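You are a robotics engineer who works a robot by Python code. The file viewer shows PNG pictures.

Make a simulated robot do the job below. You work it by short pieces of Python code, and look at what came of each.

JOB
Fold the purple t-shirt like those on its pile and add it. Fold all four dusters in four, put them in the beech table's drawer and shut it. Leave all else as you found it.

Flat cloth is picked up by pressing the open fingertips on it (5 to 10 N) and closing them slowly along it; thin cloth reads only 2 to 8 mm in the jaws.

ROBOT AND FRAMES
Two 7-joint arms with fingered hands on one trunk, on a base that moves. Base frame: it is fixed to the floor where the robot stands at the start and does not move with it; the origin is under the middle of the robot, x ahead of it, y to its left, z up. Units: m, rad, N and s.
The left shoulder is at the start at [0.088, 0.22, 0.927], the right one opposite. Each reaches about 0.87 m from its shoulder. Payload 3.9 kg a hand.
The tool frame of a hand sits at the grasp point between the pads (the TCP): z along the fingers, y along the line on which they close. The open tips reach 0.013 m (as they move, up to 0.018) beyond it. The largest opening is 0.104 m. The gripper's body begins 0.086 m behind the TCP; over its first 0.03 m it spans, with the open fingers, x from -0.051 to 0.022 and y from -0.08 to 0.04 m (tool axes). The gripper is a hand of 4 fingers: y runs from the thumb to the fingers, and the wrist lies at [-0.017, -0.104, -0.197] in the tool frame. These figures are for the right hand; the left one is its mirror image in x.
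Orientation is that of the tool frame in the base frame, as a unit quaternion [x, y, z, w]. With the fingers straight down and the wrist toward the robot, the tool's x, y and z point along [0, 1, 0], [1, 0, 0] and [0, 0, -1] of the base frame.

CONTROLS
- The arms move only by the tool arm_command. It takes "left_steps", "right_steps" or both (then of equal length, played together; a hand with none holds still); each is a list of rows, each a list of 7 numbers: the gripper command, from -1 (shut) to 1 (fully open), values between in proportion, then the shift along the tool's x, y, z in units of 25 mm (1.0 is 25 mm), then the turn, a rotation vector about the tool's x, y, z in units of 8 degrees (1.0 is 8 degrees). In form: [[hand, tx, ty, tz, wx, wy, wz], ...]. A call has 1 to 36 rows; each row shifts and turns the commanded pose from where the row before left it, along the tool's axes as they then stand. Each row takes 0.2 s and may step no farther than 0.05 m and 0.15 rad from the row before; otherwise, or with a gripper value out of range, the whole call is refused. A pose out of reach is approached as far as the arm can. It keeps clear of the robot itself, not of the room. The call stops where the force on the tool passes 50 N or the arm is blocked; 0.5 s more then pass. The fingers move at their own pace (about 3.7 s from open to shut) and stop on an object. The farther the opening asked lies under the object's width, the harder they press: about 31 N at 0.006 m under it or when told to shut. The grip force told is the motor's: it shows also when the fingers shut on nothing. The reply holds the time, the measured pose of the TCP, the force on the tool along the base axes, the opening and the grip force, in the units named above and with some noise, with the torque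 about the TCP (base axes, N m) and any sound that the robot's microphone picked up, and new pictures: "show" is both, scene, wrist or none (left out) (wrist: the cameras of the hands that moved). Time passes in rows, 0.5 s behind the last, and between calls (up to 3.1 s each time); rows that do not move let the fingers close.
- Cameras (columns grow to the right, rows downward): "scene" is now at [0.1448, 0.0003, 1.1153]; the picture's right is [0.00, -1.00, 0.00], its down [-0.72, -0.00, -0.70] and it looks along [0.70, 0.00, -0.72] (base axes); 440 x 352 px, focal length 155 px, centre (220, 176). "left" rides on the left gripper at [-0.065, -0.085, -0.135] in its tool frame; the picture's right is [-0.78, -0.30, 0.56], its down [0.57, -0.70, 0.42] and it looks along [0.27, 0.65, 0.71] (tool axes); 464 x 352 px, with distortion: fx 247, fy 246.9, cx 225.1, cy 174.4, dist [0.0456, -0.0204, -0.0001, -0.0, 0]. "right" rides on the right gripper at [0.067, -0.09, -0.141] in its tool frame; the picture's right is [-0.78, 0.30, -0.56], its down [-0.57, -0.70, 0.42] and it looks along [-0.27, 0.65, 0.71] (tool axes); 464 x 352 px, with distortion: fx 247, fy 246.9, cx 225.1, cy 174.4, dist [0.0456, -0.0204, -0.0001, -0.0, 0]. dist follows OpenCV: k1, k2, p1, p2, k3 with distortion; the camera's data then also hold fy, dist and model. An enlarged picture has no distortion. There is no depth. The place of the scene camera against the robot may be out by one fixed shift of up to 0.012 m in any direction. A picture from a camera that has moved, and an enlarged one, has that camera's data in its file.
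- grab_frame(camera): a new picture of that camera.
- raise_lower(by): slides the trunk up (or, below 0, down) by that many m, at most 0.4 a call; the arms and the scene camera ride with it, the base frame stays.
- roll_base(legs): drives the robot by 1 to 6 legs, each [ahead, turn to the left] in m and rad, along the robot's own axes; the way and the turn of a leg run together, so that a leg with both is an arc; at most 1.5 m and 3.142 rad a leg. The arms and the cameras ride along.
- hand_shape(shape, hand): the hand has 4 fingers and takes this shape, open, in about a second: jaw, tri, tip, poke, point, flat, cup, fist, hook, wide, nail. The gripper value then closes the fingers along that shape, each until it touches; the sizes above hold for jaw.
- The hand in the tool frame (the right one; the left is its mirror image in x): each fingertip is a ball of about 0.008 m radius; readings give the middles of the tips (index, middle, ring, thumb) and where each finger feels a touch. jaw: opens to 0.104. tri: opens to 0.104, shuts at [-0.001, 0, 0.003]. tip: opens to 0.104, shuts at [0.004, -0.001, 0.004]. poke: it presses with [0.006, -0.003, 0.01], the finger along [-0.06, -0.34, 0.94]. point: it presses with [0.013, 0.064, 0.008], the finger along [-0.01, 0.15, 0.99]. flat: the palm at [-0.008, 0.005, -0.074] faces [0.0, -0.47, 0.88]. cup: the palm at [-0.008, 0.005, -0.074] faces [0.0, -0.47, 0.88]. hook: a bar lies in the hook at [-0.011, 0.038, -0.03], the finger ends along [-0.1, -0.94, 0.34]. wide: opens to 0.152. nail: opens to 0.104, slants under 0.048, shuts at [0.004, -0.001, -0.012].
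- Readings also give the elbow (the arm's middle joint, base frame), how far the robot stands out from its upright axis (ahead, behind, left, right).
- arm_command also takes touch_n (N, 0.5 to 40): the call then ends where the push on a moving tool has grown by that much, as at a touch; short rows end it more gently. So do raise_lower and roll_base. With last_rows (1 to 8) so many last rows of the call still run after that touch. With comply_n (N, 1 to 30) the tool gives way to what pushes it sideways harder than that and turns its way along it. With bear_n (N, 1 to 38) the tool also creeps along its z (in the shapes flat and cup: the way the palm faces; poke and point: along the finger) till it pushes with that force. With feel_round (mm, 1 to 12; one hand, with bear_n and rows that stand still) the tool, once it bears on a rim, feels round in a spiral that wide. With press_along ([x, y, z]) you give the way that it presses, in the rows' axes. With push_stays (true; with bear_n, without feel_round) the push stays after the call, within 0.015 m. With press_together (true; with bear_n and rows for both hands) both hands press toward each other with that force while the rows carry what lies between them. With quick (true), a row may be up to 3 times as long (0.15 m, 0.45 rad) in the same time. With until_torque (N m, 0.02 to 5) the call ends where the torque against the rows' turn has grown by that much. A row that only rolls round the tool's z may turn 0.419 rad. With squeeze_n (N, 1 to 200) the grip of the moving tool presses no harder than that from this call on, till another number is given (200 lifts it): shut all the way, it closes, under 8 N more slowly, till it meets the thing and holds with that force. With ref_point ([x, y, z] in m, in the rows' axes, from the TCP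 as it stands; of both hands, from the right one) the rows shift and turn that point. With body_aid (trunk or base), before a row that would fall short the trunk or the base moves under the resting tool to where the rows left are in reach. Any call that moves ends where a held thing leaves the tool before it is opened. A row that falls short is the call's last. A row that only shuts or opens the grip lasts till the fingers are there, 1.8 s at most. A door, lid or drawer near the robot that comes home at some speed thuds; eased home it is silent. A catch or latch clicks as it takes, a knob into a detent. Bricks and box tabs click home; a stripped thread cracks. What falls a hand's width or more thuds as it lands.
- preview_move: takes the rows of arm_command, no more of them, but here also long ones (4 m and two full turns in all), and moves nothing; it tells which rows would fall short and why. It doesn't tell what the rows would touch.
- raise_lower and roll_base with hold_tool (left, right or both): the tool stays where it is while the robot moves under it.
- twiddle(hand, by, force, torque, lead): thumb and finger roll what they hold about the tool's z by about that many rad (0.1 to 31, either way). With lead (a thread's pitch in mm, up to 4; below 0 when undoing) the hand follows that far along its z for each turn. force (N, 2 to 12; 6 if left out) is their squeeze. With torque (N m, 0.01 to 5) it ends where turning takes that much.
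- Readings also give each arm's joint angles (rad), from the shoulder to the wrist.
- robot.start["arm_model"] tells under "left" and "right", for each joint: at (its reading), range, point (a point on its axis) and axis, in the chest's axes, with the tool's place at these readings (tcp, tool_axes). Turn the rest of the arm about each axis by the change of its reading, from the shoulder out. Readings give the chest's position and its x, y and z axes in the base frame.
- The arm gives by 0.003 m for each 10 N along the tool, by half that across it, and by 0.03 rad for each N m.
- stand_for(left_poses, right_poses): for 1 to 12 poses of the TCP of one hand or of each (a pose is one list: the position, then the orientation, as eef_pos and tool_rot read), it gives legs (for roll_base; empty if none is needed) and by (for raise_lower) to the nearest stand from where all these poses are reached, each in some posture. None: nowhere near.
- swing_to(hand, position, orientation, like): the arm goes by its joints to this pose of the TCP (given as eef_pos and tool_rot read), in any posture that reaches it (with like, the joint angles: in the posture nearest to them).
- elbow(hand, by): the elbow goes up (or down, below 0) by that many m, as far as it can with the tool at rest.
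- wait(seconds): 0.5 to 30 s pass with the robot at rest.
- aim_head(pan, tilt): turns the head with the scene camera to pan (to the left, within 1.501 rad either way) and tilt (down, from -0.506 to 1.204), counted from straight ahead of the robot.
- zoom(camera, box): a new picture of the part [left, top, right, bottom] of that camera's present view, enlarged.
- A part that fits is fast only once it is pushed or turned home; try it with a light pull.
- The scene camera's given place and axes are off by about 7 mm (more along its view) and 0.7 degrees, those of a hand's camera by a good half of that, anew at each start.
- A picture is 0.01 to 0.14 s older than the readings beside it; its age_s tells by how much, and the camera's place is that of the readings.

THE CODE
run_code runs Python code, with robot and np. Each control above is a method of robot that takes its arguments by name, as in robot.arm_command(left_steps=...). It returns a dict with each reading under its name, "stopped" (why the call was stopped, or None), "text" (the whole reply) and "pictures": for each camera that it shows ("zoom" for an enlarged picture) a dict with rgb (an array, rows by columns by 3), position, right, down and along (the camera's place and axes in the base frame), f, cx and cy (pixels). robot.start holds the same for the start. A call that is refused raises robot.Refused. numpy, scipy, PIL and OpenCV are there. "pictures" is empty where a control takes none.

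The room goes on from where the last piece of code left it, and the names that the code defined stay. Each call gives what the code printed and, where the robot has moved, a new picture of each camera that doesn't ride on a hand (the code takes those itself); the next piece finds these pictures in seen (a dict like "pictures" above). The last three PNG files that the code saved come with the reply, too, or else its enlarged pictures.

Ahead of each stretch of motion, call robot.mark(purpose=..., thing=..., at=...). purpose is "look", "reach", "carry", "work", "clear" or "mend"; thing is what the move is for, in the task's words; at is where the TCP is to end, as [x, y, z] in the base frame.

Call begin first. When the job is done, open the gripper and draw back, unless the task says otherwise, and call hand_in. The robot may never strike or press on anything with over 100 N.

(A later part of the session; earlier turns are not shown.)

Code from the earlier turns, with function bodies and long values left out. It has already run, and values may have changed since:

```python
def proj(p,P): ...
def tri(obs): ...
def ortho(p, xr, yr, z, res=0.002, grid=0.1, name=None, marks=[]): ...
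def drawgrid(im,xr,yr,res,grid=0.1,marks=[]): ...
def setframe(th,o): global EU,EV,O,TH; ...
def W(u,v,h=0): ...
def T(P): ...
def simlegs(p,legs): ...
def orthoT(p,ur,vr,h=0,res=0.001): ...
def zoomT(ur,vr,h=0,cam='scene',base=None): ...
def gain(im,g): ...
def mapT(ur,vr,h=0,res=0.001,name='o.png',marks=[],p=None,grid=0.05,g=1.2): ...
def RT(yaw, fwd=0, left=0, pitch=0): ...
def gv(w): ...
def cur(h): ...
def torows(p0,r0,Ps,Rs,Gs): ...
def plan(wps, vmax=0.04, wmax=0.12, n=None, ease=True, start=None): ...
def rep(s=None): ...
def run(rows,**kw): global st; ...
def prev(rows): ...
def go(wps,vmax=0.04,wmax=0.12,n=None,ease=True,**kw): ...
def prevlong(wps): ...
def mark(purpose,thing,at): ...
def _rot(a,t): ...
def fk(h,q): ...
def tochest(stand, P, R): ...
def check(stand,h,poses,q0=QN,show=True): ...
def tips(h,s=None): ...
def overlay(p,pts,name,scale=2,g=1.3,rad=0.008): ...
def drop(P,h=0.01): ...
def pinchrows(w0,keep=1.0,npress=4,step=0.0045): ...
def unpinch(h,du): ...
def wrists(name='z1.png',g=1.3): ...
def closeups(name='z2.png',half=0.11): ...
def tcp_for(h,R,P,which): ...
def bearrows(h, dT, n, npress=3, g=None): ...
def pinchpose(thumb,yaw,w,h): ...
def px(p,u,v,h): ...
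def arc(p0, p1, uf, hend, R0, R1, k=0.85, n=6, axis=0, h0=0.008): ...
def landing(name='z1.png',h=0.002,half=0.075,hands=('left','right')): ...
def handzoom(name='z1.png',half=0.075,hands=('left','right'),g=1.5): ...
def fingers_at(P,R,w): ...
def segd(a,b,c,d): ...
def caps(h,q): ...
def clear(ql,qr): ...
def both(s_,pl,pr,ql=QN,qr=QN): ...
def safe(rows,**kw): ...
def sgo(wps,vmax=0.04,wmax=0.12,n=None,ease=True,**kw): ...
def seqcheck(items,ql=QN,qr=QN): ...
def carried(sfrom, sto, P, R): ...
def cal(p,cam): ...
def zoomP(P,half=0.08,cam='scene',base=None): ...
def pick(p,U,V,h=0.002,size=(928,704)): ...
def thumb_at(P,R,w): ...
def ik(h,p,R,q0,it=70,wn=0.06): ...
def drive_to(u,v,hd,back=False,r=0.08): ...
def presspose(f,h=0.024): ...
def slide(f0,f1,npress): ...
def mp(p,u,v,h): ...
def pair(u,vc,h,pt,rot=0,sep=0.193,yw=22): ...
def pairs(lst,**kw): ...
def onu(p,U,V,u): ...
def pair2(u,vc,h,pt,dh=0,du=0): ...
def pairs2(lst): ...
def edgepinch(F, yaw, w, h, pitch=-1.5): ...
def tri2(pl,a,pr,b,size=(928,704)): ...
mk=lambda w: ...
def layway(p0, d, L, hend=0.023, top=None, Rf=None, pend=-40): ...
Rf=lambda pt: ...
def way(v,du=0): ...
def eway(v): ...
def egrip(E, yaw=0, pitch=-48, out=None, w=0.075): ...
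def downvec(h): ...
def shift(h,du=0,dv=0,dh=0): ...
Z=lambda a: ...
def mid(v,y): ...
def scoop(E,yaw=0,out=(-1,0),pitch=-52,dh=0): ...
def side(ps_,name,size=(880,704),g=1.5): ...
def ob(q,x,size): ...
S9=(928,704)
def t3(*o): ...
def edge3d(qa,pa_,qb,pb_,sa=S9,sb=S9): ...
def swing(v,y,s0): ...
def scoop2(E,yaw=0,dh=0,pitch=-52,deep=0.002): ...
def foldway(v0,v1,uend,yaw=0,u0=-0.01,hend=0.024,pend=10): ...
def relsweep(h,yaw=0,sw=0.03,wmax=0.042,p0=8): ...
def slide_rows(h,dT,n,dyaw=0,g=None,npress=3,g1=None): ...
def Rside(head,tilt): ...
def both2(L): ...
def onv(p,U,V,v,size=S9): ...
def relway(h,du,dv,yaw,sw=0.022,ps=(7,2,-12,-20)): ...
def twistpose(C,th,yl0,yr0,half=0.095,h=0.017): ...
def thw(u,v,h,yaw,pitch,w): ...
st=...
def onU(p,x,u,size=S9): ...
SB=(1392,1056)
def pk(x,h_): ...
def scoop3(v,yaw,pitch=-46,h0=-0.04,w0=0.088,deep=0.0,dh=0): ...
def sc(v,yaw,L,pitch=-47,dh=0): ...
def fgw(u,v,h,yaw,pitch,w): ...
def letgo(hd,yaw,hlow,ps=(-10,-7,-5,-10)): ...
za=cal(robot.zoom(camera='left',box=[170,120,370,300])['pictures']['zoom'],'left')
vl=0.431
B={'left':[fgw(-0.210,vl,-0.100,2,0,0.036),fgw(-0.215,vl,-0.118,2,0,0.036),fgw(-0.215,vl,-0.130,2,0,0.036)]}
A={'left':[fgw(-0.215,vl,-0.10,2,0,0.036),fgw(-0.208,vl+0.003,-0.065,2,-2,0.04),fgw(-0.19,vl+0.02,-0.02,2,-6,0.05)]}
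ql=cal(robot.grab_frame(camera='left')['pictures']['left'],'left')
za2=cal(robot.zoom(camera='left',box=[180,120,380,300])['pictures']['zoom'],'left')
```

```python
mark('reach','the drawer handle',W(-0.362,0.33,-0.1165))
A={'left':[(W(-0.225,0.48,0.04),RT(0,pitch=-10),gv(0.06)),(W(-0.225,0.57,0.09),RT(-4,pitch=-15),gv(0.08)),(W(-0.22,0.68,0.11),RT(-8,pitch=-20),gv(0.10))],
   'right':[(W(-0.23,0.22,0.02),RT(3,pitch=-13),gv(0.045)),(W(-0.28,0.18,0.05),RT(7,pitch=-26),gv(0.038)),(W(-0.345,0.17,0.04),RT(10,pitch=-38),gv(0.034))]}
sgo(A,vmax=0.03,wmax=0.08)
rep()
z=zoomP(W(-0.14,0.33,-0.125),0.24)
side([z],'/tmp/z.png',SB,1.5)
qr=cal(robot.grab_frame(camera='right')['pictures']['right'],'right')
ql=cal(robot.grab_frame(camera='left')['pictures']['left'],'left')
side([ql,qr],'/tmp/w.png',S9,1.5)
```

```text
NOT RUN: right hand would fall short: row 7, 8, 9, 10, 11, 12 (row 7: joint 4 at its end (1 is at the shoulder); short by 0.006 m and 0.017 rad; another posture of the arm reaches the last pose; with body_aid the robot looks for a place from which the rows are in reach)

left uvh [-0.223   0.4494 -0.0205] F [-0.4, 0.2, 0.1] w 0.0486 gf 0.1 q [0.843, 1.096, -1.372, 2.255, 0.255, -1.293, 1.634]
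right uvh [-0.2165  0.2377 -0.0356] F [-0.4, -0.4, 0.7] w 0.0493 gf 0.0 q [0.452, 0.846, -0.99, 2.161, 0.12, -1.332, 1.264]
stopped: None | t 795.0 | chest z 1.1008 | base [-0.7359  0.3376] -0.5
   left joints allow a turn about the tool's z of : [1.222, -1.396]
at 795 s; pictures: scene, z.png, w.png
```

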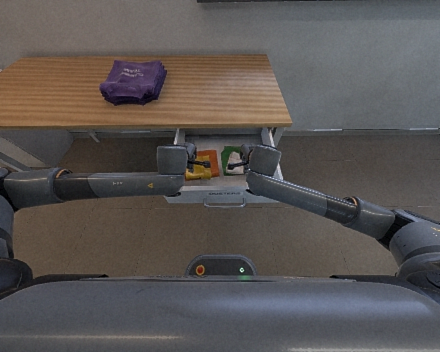

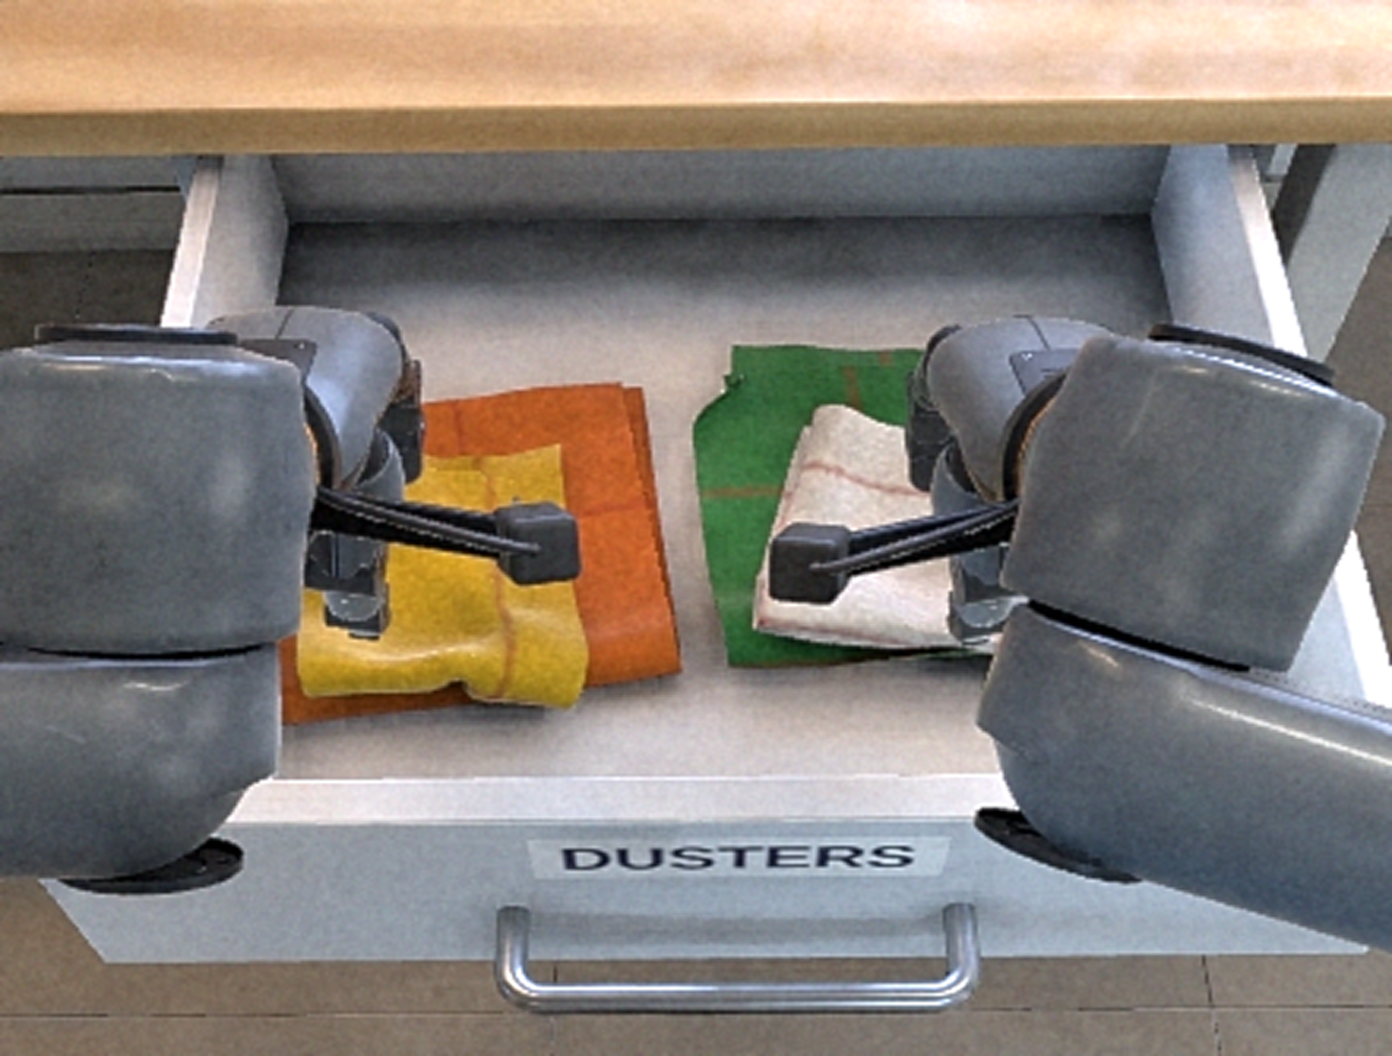

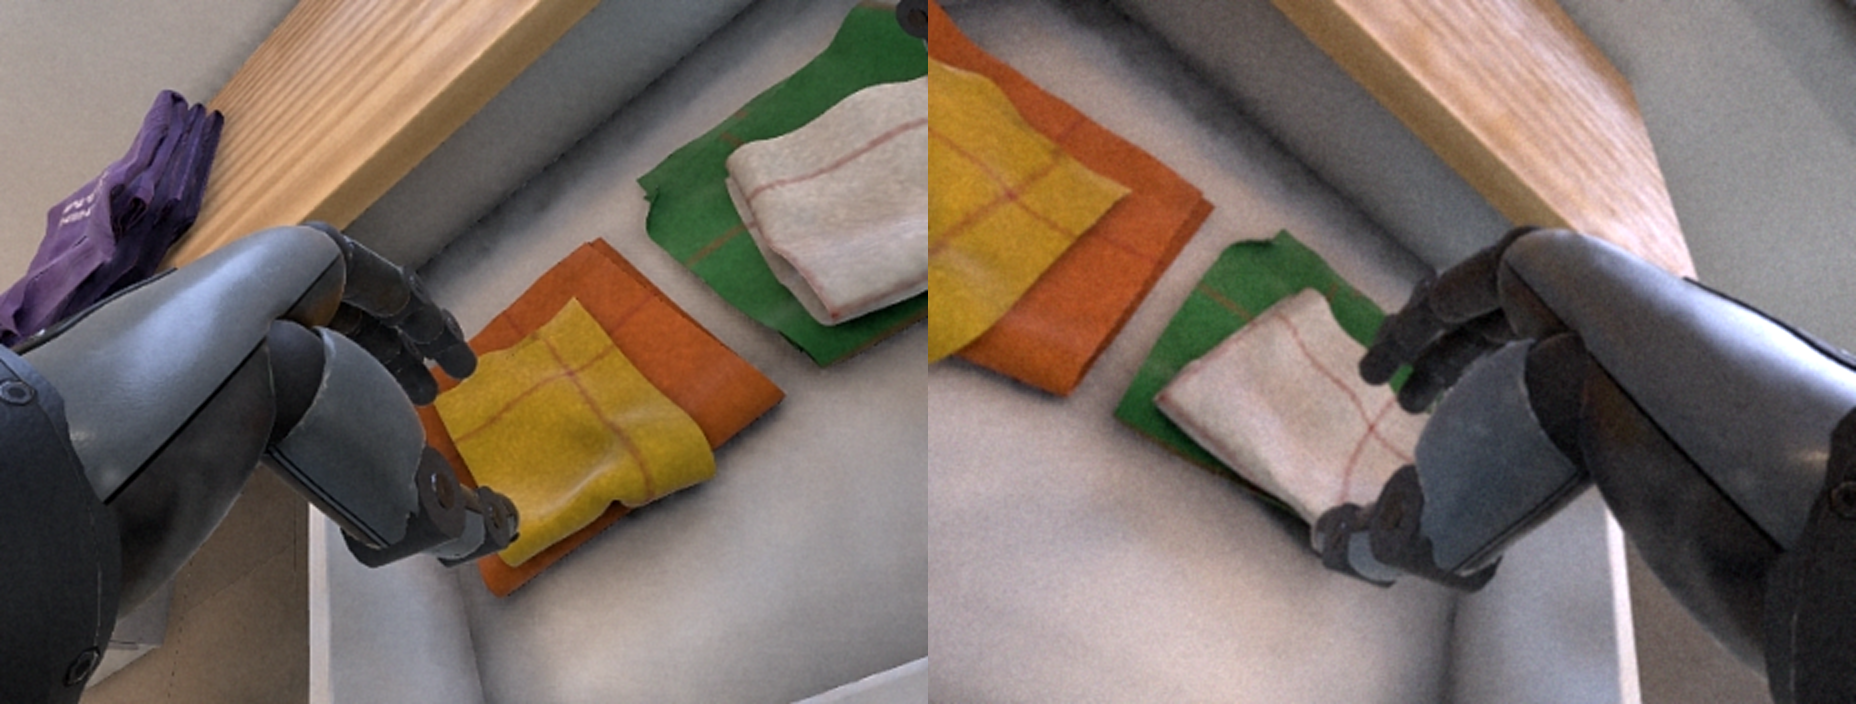

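```python
tail=[(W(-0.395,0.29,-0.045),RT(5,pitch=-51),gv(0.032)),(W(-0.397,0.33,-0.098),RT(0,pitch=-62),gv(0.032)),(W(-0.364,0.33,-0.1155),RT(0,pitch=-62),gv(0.032))]
cands={
 'a':[(W(-0.225,0.235,0.008),RT(3,pitch=-14),gv(0.045)),(W(-0.28,0.22,0.022),RT(7,pitch=-28),gv(0.038)),(W(-0.36,0.21,0.018),RT(10,pitch=-40),gv(0.034))],
 'b':[(W(-0.225,0.235,0.008),RT(3,pitch=-14),gv(0.045)),(W(-0.28,0.22,0.03),RT(7,pitch=-28),gv(0.038)),(W(-0.36,0.20,0.03),RT(10,pitch=-40),gv(0.034))],
 'c':[(W(-0.225,0.235,0.008),RT(1,pitch=-16),gv(0.045)),(W(-0.28,0.24,0.02),RT(2,pitch=-32),gv(0.038)),(W(-0.36,0.24,0.012),RT(4,pitch=-44),gv(0.034))],
 'd':[(W(-0.225,0.235,0.008),RT(1,pitch=-16),gv(0.045)),(W(-0.28,0.24,0.02),RT(0,pitch=-32),gv(0.038)),(W(-0.36,0.24,0.012),RT(-5,pitch=-44),gv(0.034))],
}
for k,c in cands.items():
    rows=plan({'right':c+tail},0.035,0.1)
    print(k,len(rows['right']),prev(rows).split('right fingertips')[0][:400])
```

```text
a 15 every row is in reach

b 16 every row is in reach

c 15 every row is in reach

d 15 every row is in reach
at 795 s; pictures: scene
```

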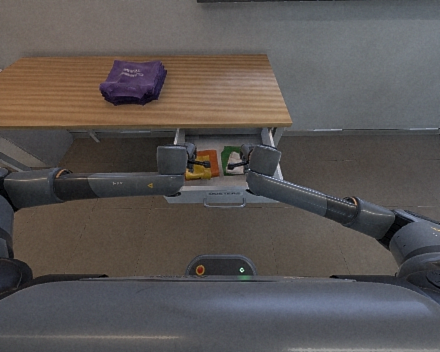

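```python
mark('reach','the drawer handle',W(-0.362,0.33,-0.1165))
A={'left':[(W(-0.22,0.48,0.03),RT(0,pitch=-12),gv(0.06)),(W(-0.21,0.57,0.07),RT(-4,pitch=-20),gv(0.08)),(W(-0.20,0.68,0.08),RT(-8,pitch=-28),gv(0.10))],
   'right':cands['b']}
sgo(A,vmax=0.03,wmax=0.08)
rep()
z=zoomP(W(-0.14,0.33,-0.125),0.24)
side([z],'/tmp/z.png',SB,1.5)
qr=cal(robot.grab_frame(camera='right')['pictures']['right'],'right')
ql=cal(robot.grab_frame(camera='left')['pictures']['left'],'left')
side([ql,qr],'/tmp/w.png',S9,1.5)
```

```text
left uvh [-0.2003  0.6807  0.0806] F [-0.2, -0.1, 0.1] w 0.0944 gf 0.1 q [0.571, 1.979, -1.192, 2.119, -0.873, -0.316, 2.618]
right uvh [-0.3598  0.2003  0.0303] F [0.1, -0.1, 0.3] w 0.0352 gf 0.1 q [-0.218, 1.319, -0.979, 2.492, -1.145, -0.997, 1.864]
stopped: None | t 797.6 | chest z 1.1009 | base [-0.7359  0.3376] -0.5
   left joints allow a turn about the tool's z of : [0.0, -2.094]
   right joints allow a turn about the tool's z of : [0.349, -1.222]
at 798 s; pictures: scene, z.png, w.png
```

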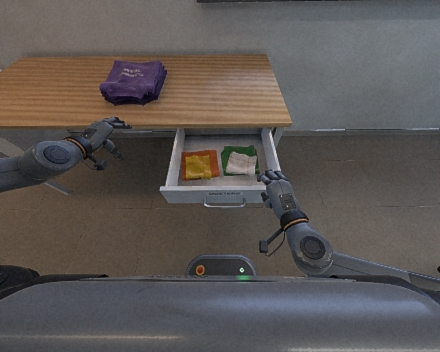

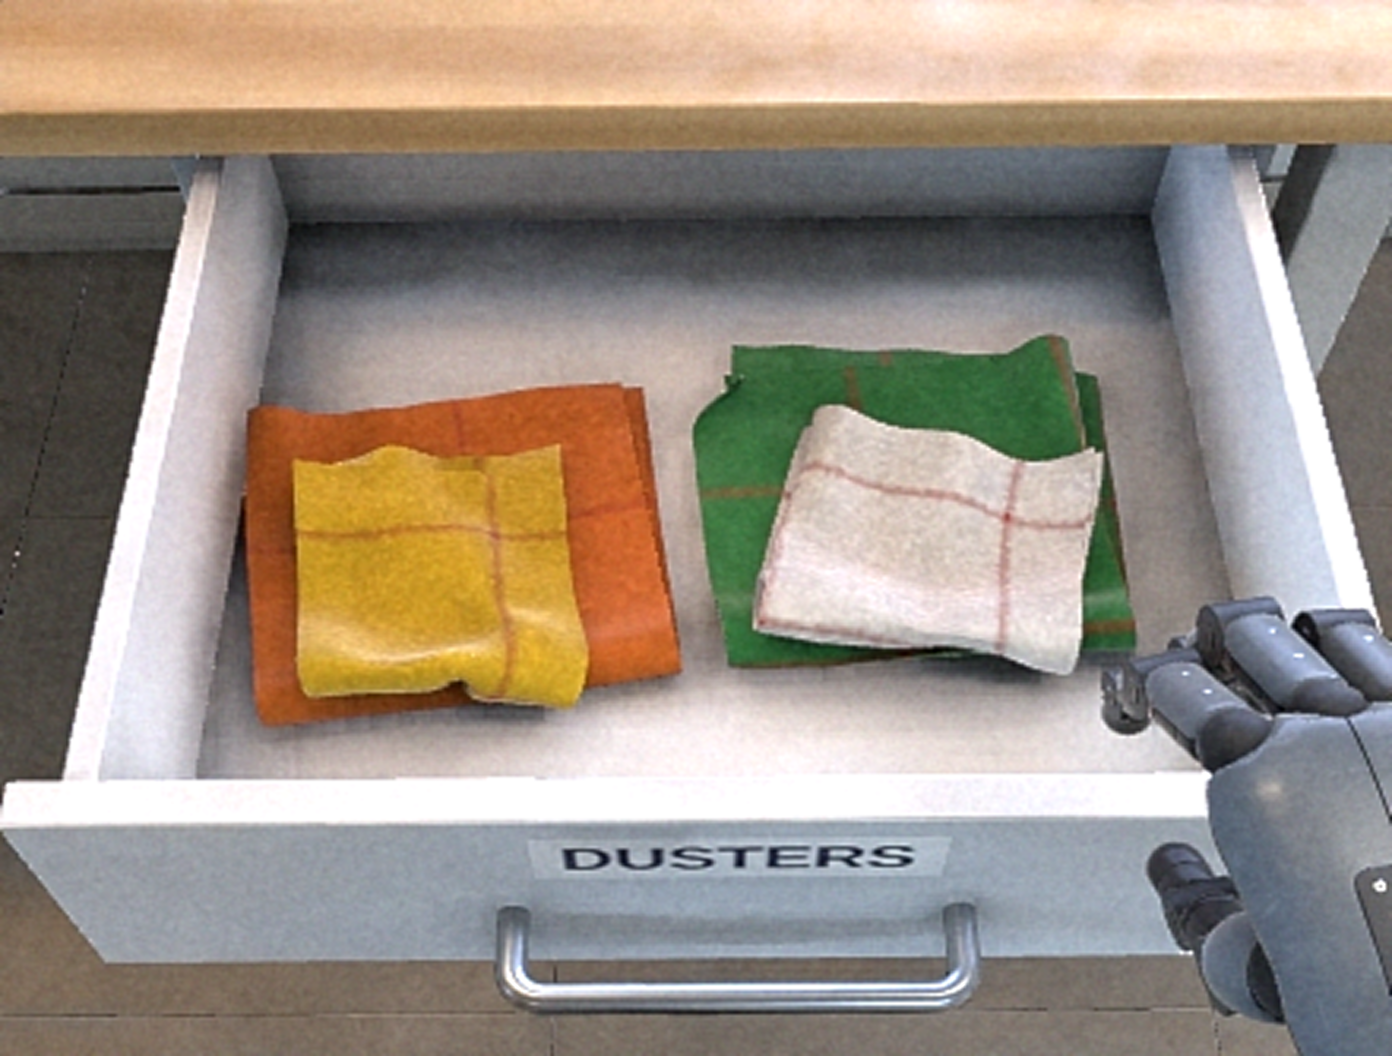

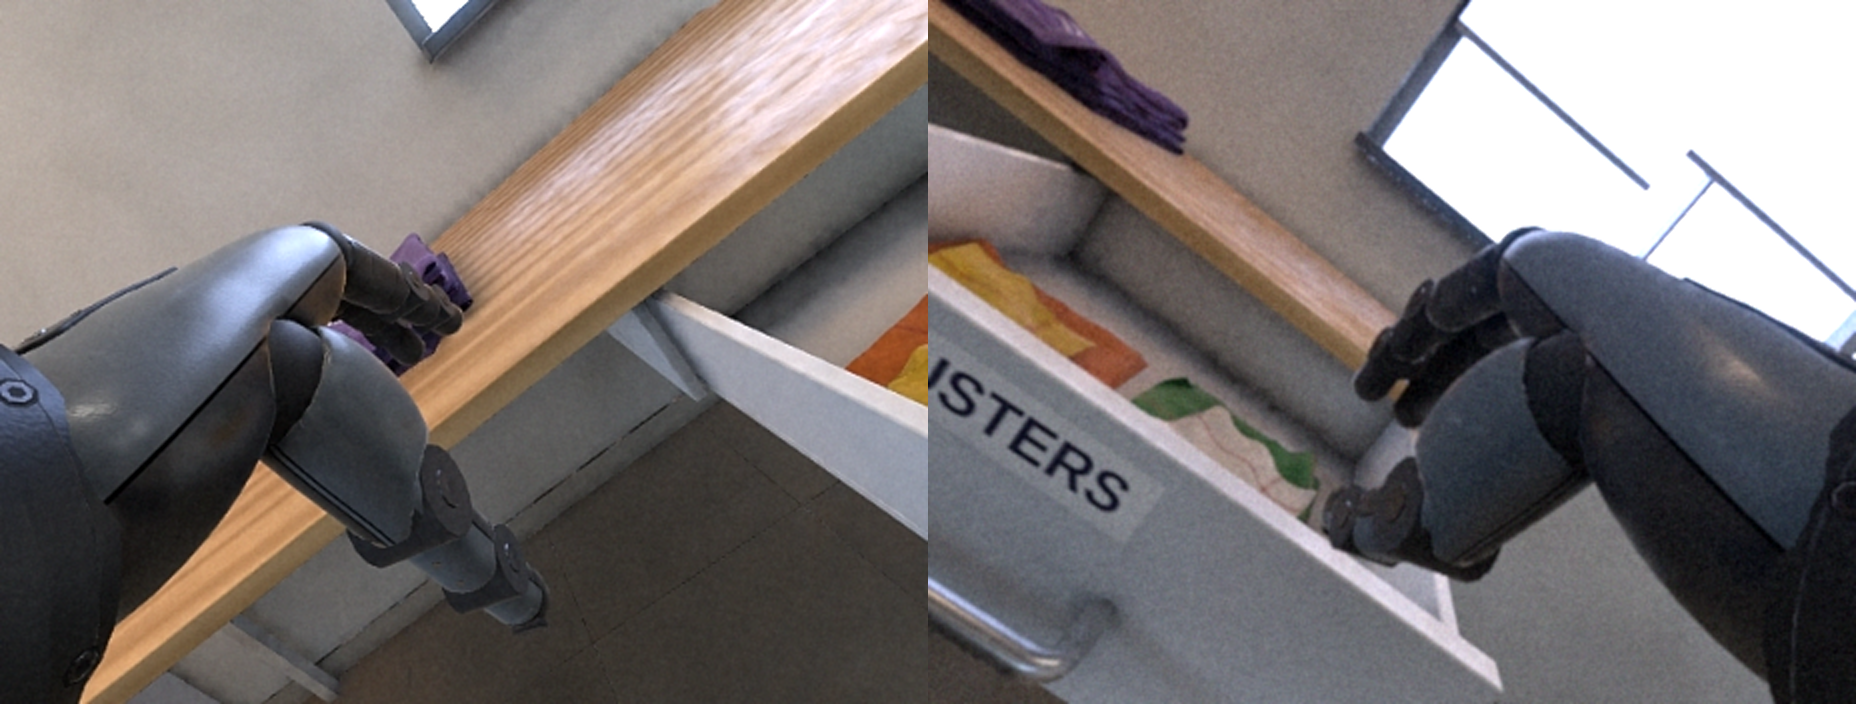

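```python
sgo({'right':tail[:2]},vmax=0.03,wmax=0.09)
rep()
qr=cal(robot.grab_frame(camera='right')['pictures']['right'],'right')
zh=zoomP(W(-0.367,0.33,-0.105),0.11)
side([qr,zh],'/tmp/w.png',S9,1.5)
print([T(t).round(3) for t in tips('right')])
```

```text
left uvh [-0.2004  0.6805  0.0806] F [-0.4, -0.2, 0.2] w 0.0944 gf 0.0 q [0.569, 1.977, -1.194, 2.119, -0.869, -0.318, 2.615]
right uvh [-0.3978  0.3302 -0.0979] F [0.0, -0.5, 0.2] w 0.033 gf 0.1 q [-0.134, 0.492, -1.286, 1.607, -1.838, -1.384, 2.091]
stopped: None | t 799.8 | chest z 1.1016 | base [-0.7359  0.3376] -0.5
   right joints allow a turn about the tool's z of : [1.396, -4.712]
[array([-0.383,  0.339, -0.078]), array([-0.383,  0.32 , -0.079]), array([-0.387,  0.298, -0.076]), array([-0.406,  0.33 , -0.121])]
at 800 s; pictures: scene, w.png
```

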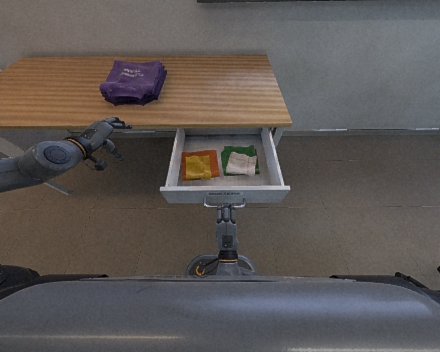

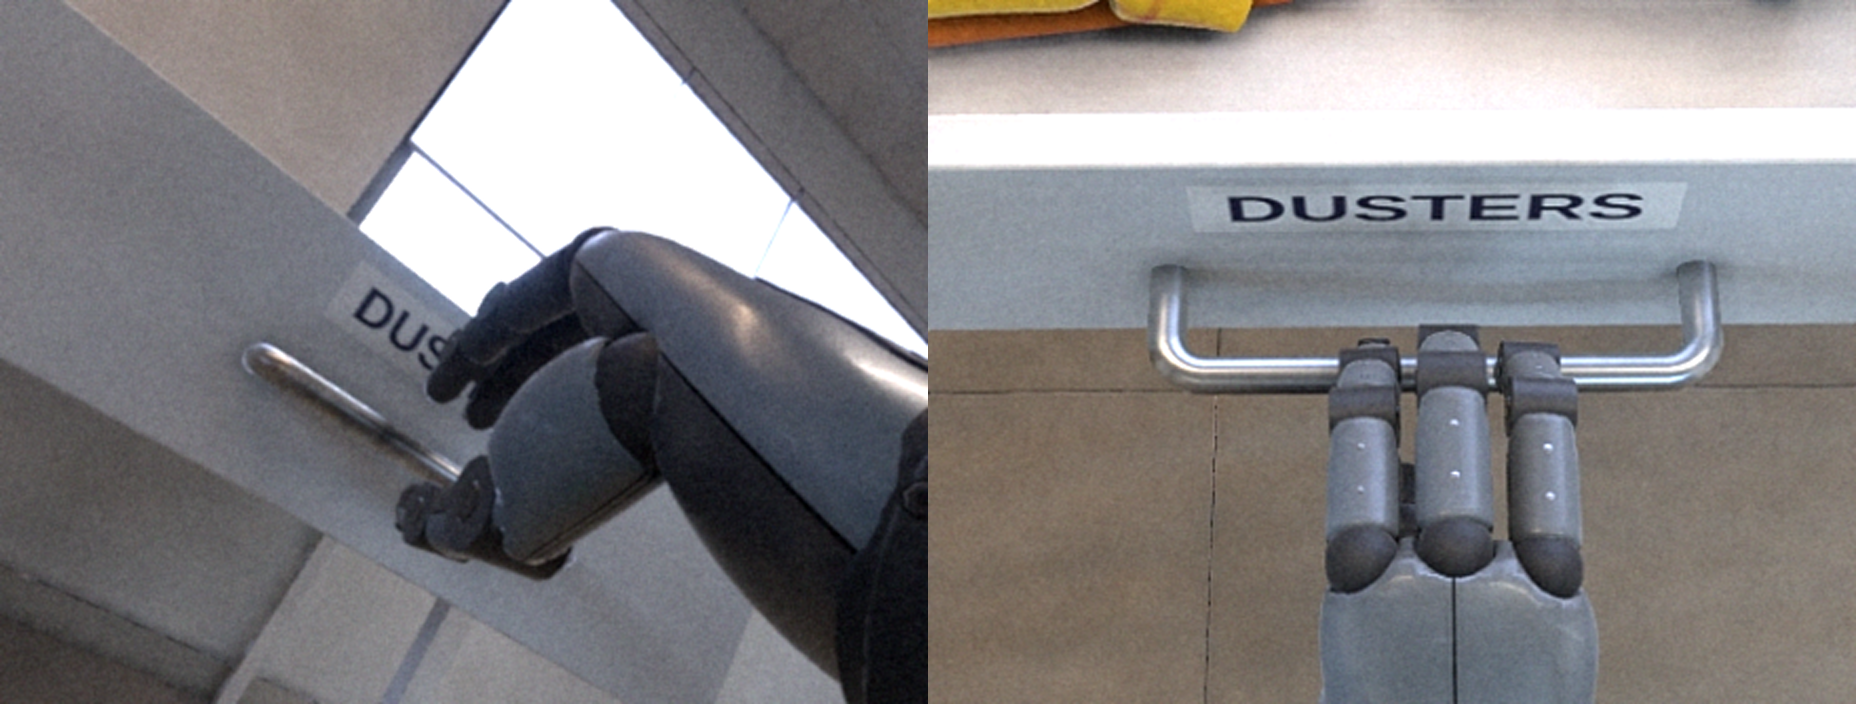

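```python
e=edge3d(qr,[(330,396),(400,441),(440,466)],zh,[(1200-928,375),(1330-928,374),(1660-928,372)])
p,R=cur('right')
for x in e: print(R.inv().apply(W(*x)-p).round(4))
```

```text
(330, 396) [-0.3721  0.3711 -0.1048] 0.0001 [335. 375.]
(400, 441) [-0.3721  0.3378 -0.1045] 0.0001 [448. 374.]
(440, 466) [-0.3722  0.3176 -0.1041] 0.0001 [516. 373.]
[0.0409 0.006  0.0258]
[0.0076 0.0062 0.0258]
[-0.0126  0.0066  0.0255]
at 800 s; pictures: none, as the robot has not moved
```

```python
Rh=RT(0,pitch=-62)
ok=sgo({'right':[(W(-0.382,0.33,-0.102),Rh,None),(W(-0.367,0.33,-0.1095),Rh,gv(0.026))]},vmax=0.01,wmax=0.06)
if ok:
    run({'right':[[-1,0,0,0,0,0,0]]*2},squeeze_n=20)
rep()
qr=cal(robot.grab_frame(camera='right')['pictures']['right'],'right')
zh=zoomP(W(-0.367,0.33,-0.105),0.11)
side([qr,zh],'/tmp/w.png',S9,1.5)
p0=T(cur('right')[0])
print(prev(plan({'right':[(W(p0[0]+0.345,0.33,p0[2]+0.0035),Rh,None)]},0.02,0.06)).split('right fingertips')[0])
```

```text
left uvh [-0.1994  0.6807  0.0797] F [-0.3, -0.1, 0.3] w 0.0944 gf 0.0 q [0.569, 1.976, -1.194, 2.119, -0.869, -0.316, 2.615]
right uvh [-0.3655  0.3293 -0.1124] F [2.8, 0.7, 0.5] w 0.0 gf 19.5 q [-0.082, 0.466, -1.251, 1.539, -1.801, -1.342, 2.128]
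stopped: None | t 803.0 | chest z 1.1011 | base [-0.7359  0.3376] -0.5
   right_touch : [[0.0069, 0.0052, -0.0053], [-0.0107, 0.0034, -0.0035], [-0.0306, 0.0046, -0.0041], [0.0005, -0.0048, -0.0061]]
   left_mean force : [-0.33, -0.14, 0.26]
   right_mean force : [0.93, -0.11, 0.5]
   right joints allow a turn about the tool's z of : [1.396, -4.887]
every row is in reach
at 803 s; pictures: scene, w.png
```

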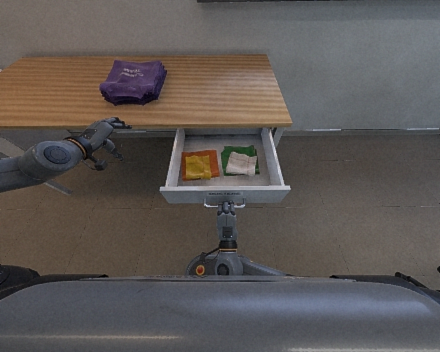

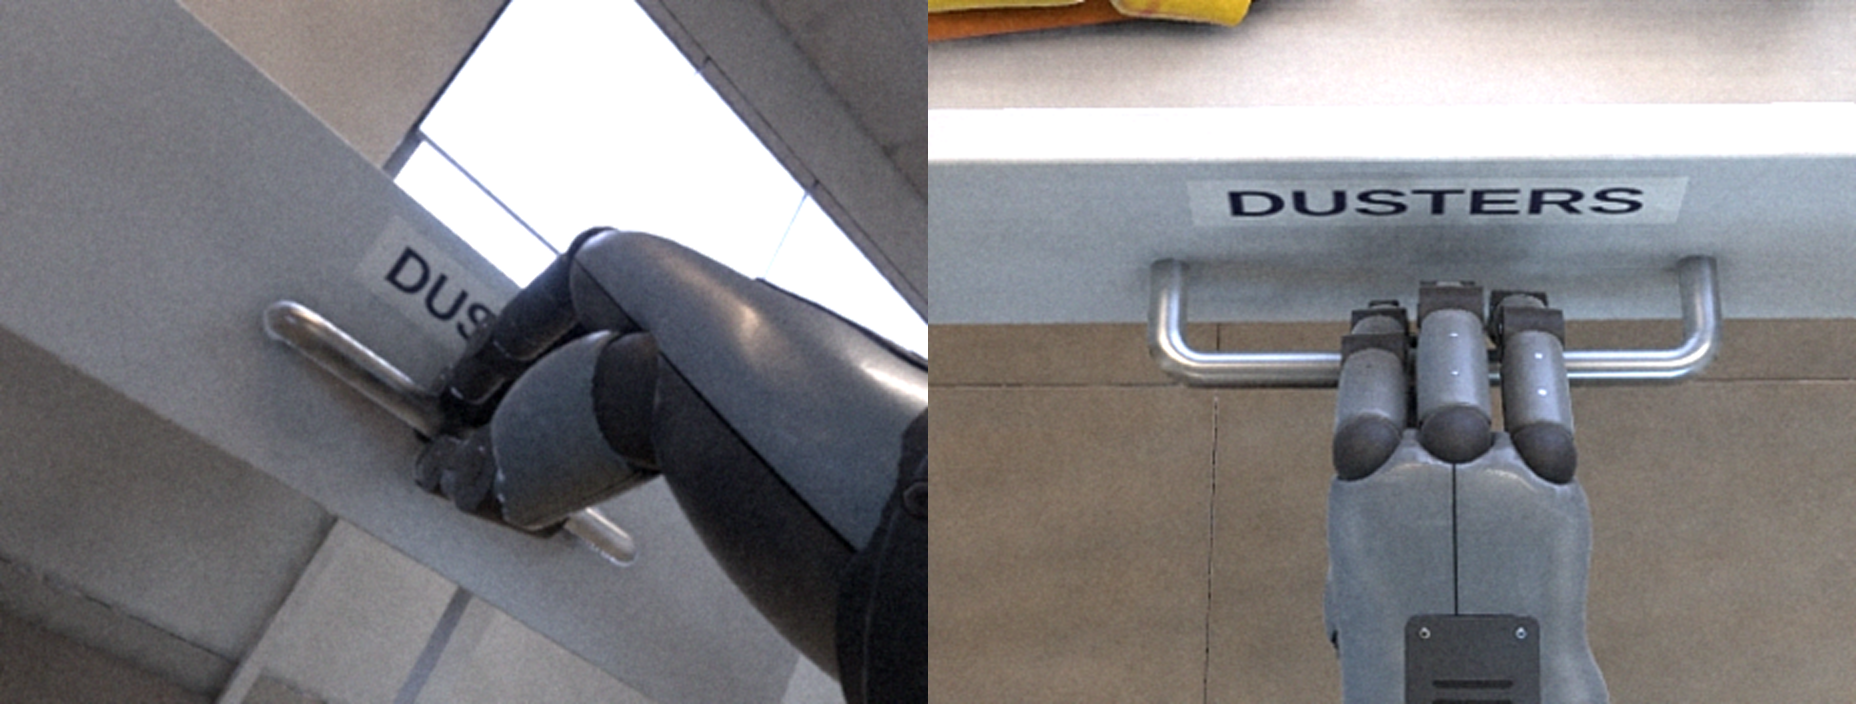

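```python
mark('work','the drawer: push it shut',W(-0.037,0.33,-0.109))
p0=T(cur('right')[0]); print(p0)
sgo({'right':[(W(p0[0]+0.307,p0[1],p0[2]+0.003),None,None)]},n=24,comply_n=5)
rep()
qr=cal(robot.grab_frame(camera='right')['pictures']['right'],'right')
zh=zoomP(W(-0.05,0.33,-0.08),0.28)
side([qr,zh],'/tmp/w.png',S9,1.5)
```

```text
[-0.3655  0.3293 -0.1124]
left uvh [-0.1992  0.6806  0.0795] F [-0.4, -0.1, 0.3] w 0.0944 gf 0.1 q [0.569, 1.976, -1.194, 2.119, -0.869, -0.316, 2.615]
right uvh [-0.0618  0.3299 -0.1121] F [-3.4, 0.9, -3.2] w 0.0 gf 19.5 q [0.52, 0.182, -1.018, 0.792, -1.613, -0.991, 2.426]
stopped: None | t 808.1 | chest z 1.1012 | base [-0.7359  0.3376] -0.5
   right_touch : [[0.008, 0.0046, -0.0139], None, None, [-0.0003, -0.006, -0.0054]]
   right joints allow a turn about the tool's z of : [0.873, -6.109]
at 808 s; pictures: scene, w.png
```

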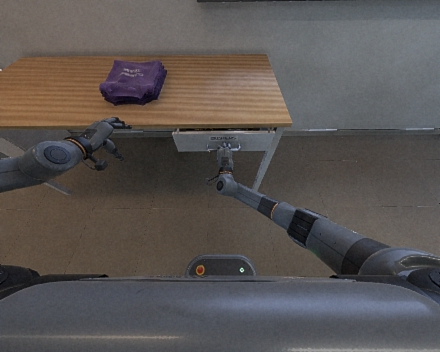

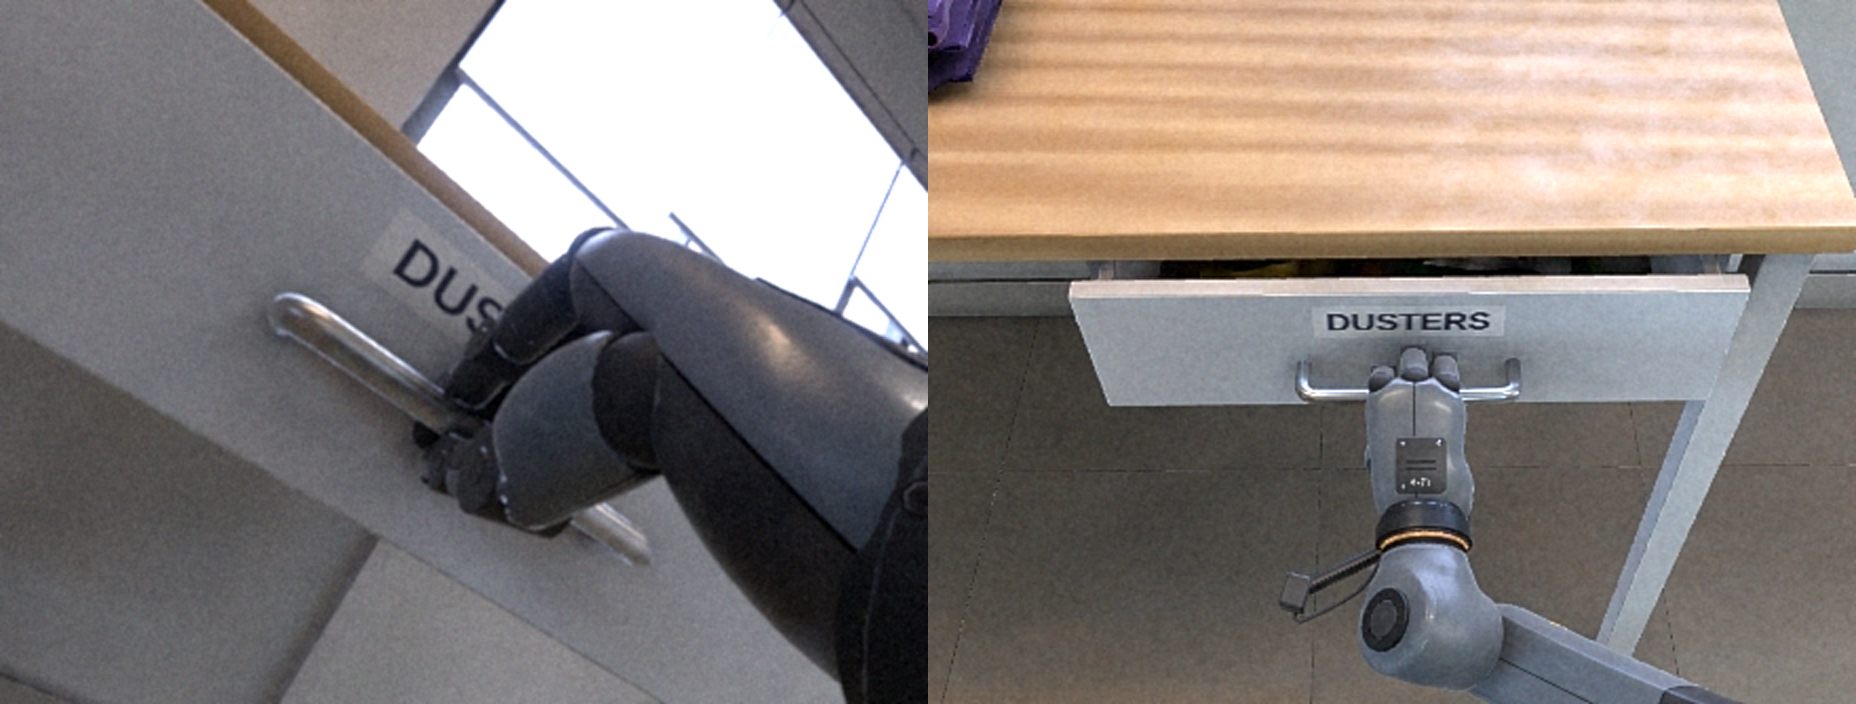

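```python
p0=T(cur('right')[0])
sgo({'right':[(W(p0[0]+0.048,p0[1],p0[2]+0.0015),None,None)]},n=16,ease=False,touch_n=7)
rep(); print(st['text'][-600:])
qr=cal(robot.grab_frame(camera='right')['pictures']['right'],'right')
zh=zoomP(W(-0.05,0.33,-0.08),0.28)
side([qr,zh],'/tmp/w.png',S9,1.5)
```

```text
left uvh [-0.198   0.6806  0.0789] F [-0.4, 0.0, 0.4] w 0.0944 gf 0.0 q [0.569, 1.976, -1.194, 2.117, -0.869, -0.316, 2.615]
right uvh [-0.0309  0.3296 -0.1116] F [5.4, 1.1, -6.2] w 0.0 gf 20.0 q [0.616, 0.124, -1.019, 0.62, -1.621, -0.972, 2.52]
stopped: stopped in row 10 (right hand): the force on the tool changed by as much as was asked; the commanded pose now lies on the row's line, as far along as the tool got | t 810.6 | chest z 1.1014 | base [-0.7358  0.3376] -0.5
   right_touch : [[0.0078, 0.0037, -0.0135], None, None, [0.0008, -0.0049, -0.0083]]
   stopped in row 10 (right hand) : the force on the tool changed by as much as was asked; the commanded pose now lies on the row's line, as far along as the tool got
   right joints allow a turn about the tool's z of : [0.698, -2.269]
616, 0.124, -1.019, 0.62, -1.621, -0.972, 2.52]
right_elbow: [0.051, -0.1591, 0.8731]
right joints allow a turn about the tool's z of: [0.698, -2.269]
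trunk travel left (down, up): [-0.554, 0.386]
robot x, y, heading: [-0.1883, 0.076, -0.096]
stands out: [0.72, 0.24, 0.57, 0.29]
chest position: [-0.1824, 0.0783, 1.1014]
chest axes: [[0.9958, -0.091, -0.0026], [0.091, 0.9959, -0.0003], [0.0026, 0.0001, 1.0]]
head pan, tilt: [0.0, 1.0]
stopped in row 10 (right hand): the force on the tool changed by as much as was asked; the commanded pose now lies on the row's line, as far along as the tool got
at 811 s; pictures: scene, w.png
```

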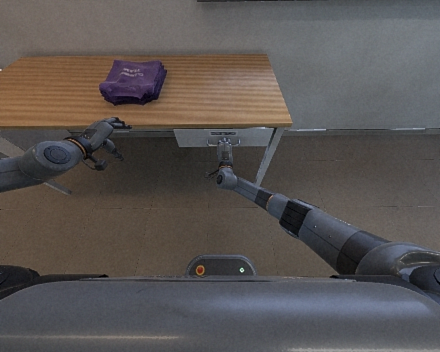

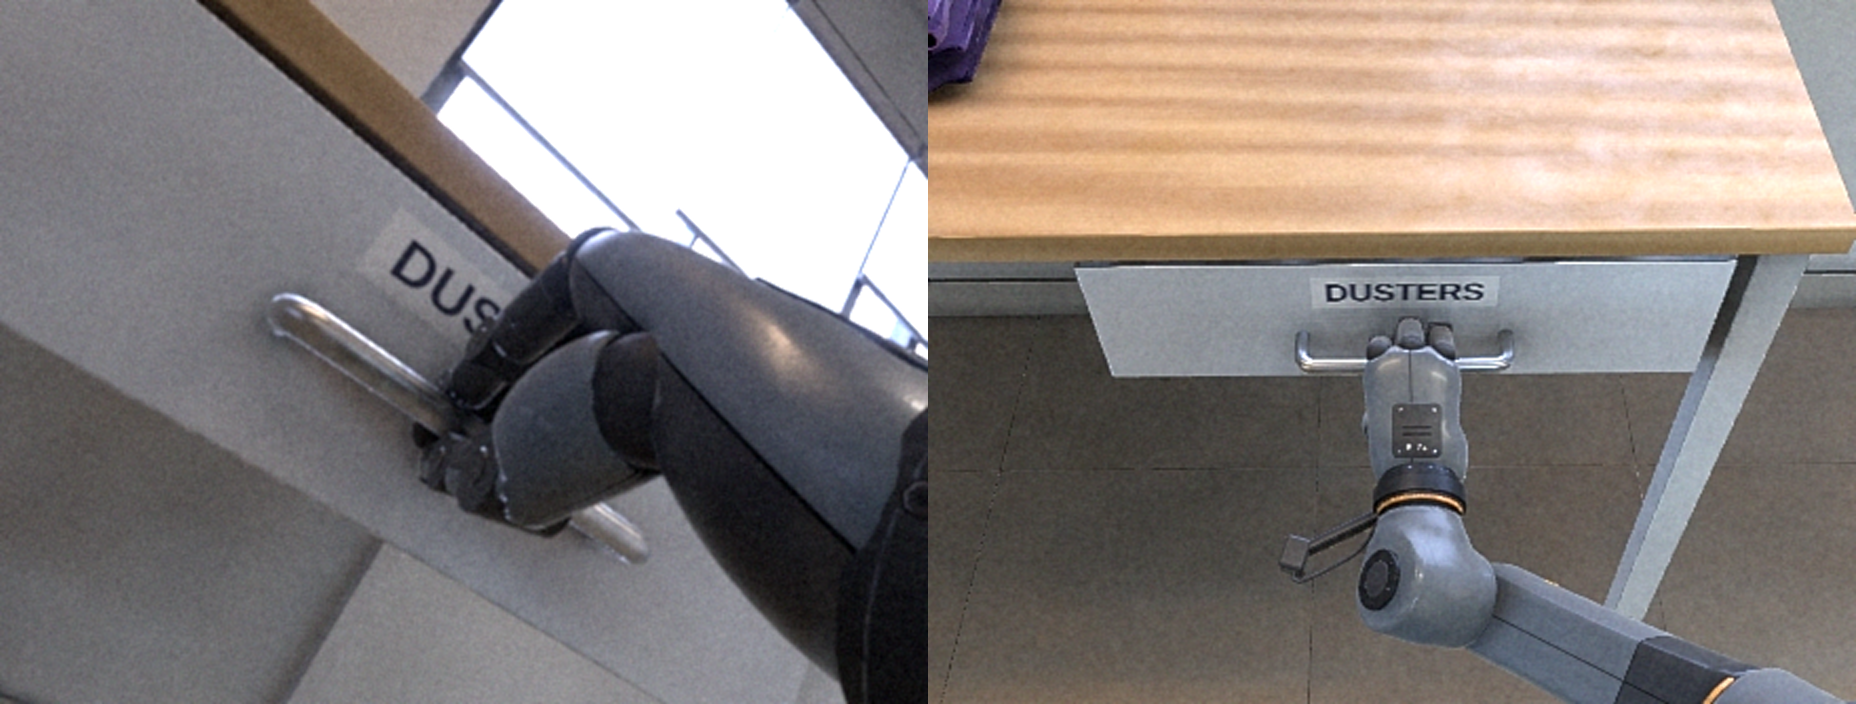

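```python
mark('clear','the drawer handle',W(-0.20,0.22,-0.02))
p,R=cur('right')
g=gv(0.03)
run({'right':[[g,0,0,0,0,0,0]]})
rep()
print([T(t).round(3) for t in tips('right')])
p,R=cur('right')
if st['right_gripper_width']>0.024:
    sgo({'right':[(p+R.apply([0,0.001,-0.05]),None,gv(0.034))]},vmax=0.012,wmax=0.06)
rep()
qr=cal(robot.grab_frame(camera='right')['pictures']['right'],'right')
zh=zoomP(W(-0.03,0.32,-0.08),0.26)
side([qr],'/tmp/w.png',S9,1.5); side([zh],'/tmp/z.png',SB,1.5)
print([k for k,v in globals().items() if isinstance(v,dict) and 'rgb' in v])
```

```text
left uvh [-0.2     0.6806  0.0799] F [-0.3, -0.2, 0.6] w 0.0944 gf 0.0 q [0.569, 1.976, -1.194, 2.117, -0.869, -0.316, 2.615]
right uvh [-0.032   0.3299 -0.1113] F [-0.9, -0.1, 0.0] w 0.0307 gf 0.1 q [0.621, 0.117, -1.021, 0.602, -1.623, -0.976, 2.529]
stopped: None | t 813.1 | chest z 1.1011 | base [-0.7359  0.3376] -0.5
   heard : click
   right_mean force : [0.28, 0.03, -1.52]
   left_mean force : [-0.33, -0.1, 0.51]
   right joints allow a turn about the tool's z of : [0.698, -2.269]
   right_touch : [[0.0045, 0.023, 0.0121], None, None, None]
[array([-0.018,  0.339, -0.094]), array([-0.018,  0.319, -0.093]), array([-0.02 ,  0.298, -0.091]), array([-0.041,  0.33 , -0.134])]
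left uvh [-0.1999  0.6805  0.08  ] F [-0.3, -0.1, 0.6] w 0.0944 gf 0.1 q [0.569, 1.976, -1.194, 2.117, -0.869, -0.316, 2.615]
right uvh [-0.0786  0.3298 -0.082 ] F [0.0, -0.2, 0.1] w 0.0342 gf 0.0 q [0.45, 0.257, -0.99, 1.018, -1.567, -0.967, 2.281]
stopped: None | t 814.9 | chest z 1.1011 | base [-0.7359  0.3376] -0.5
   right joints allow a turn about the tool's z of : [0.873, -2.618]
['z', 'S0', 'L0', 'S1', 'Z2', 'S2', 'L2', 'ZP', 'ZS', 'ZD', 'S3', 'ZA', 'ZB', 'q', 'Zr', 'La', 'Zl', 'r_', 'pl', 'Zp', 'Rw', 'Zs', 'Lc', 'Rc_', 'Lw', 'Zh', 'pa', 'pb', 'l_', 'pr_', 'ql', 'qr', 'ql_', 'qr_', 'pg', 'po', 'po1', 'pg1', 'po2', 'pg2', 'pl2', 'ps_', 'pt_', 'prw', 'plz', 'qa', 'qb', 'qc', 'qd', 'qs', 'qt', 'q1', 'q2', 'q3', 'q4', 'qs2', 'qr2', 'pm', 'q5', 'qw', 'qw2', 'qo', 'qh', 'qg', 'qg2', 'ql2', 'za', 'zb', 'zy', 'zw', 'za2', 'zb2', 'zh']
at 815 s; pictures: scene, w.png, z.png
```

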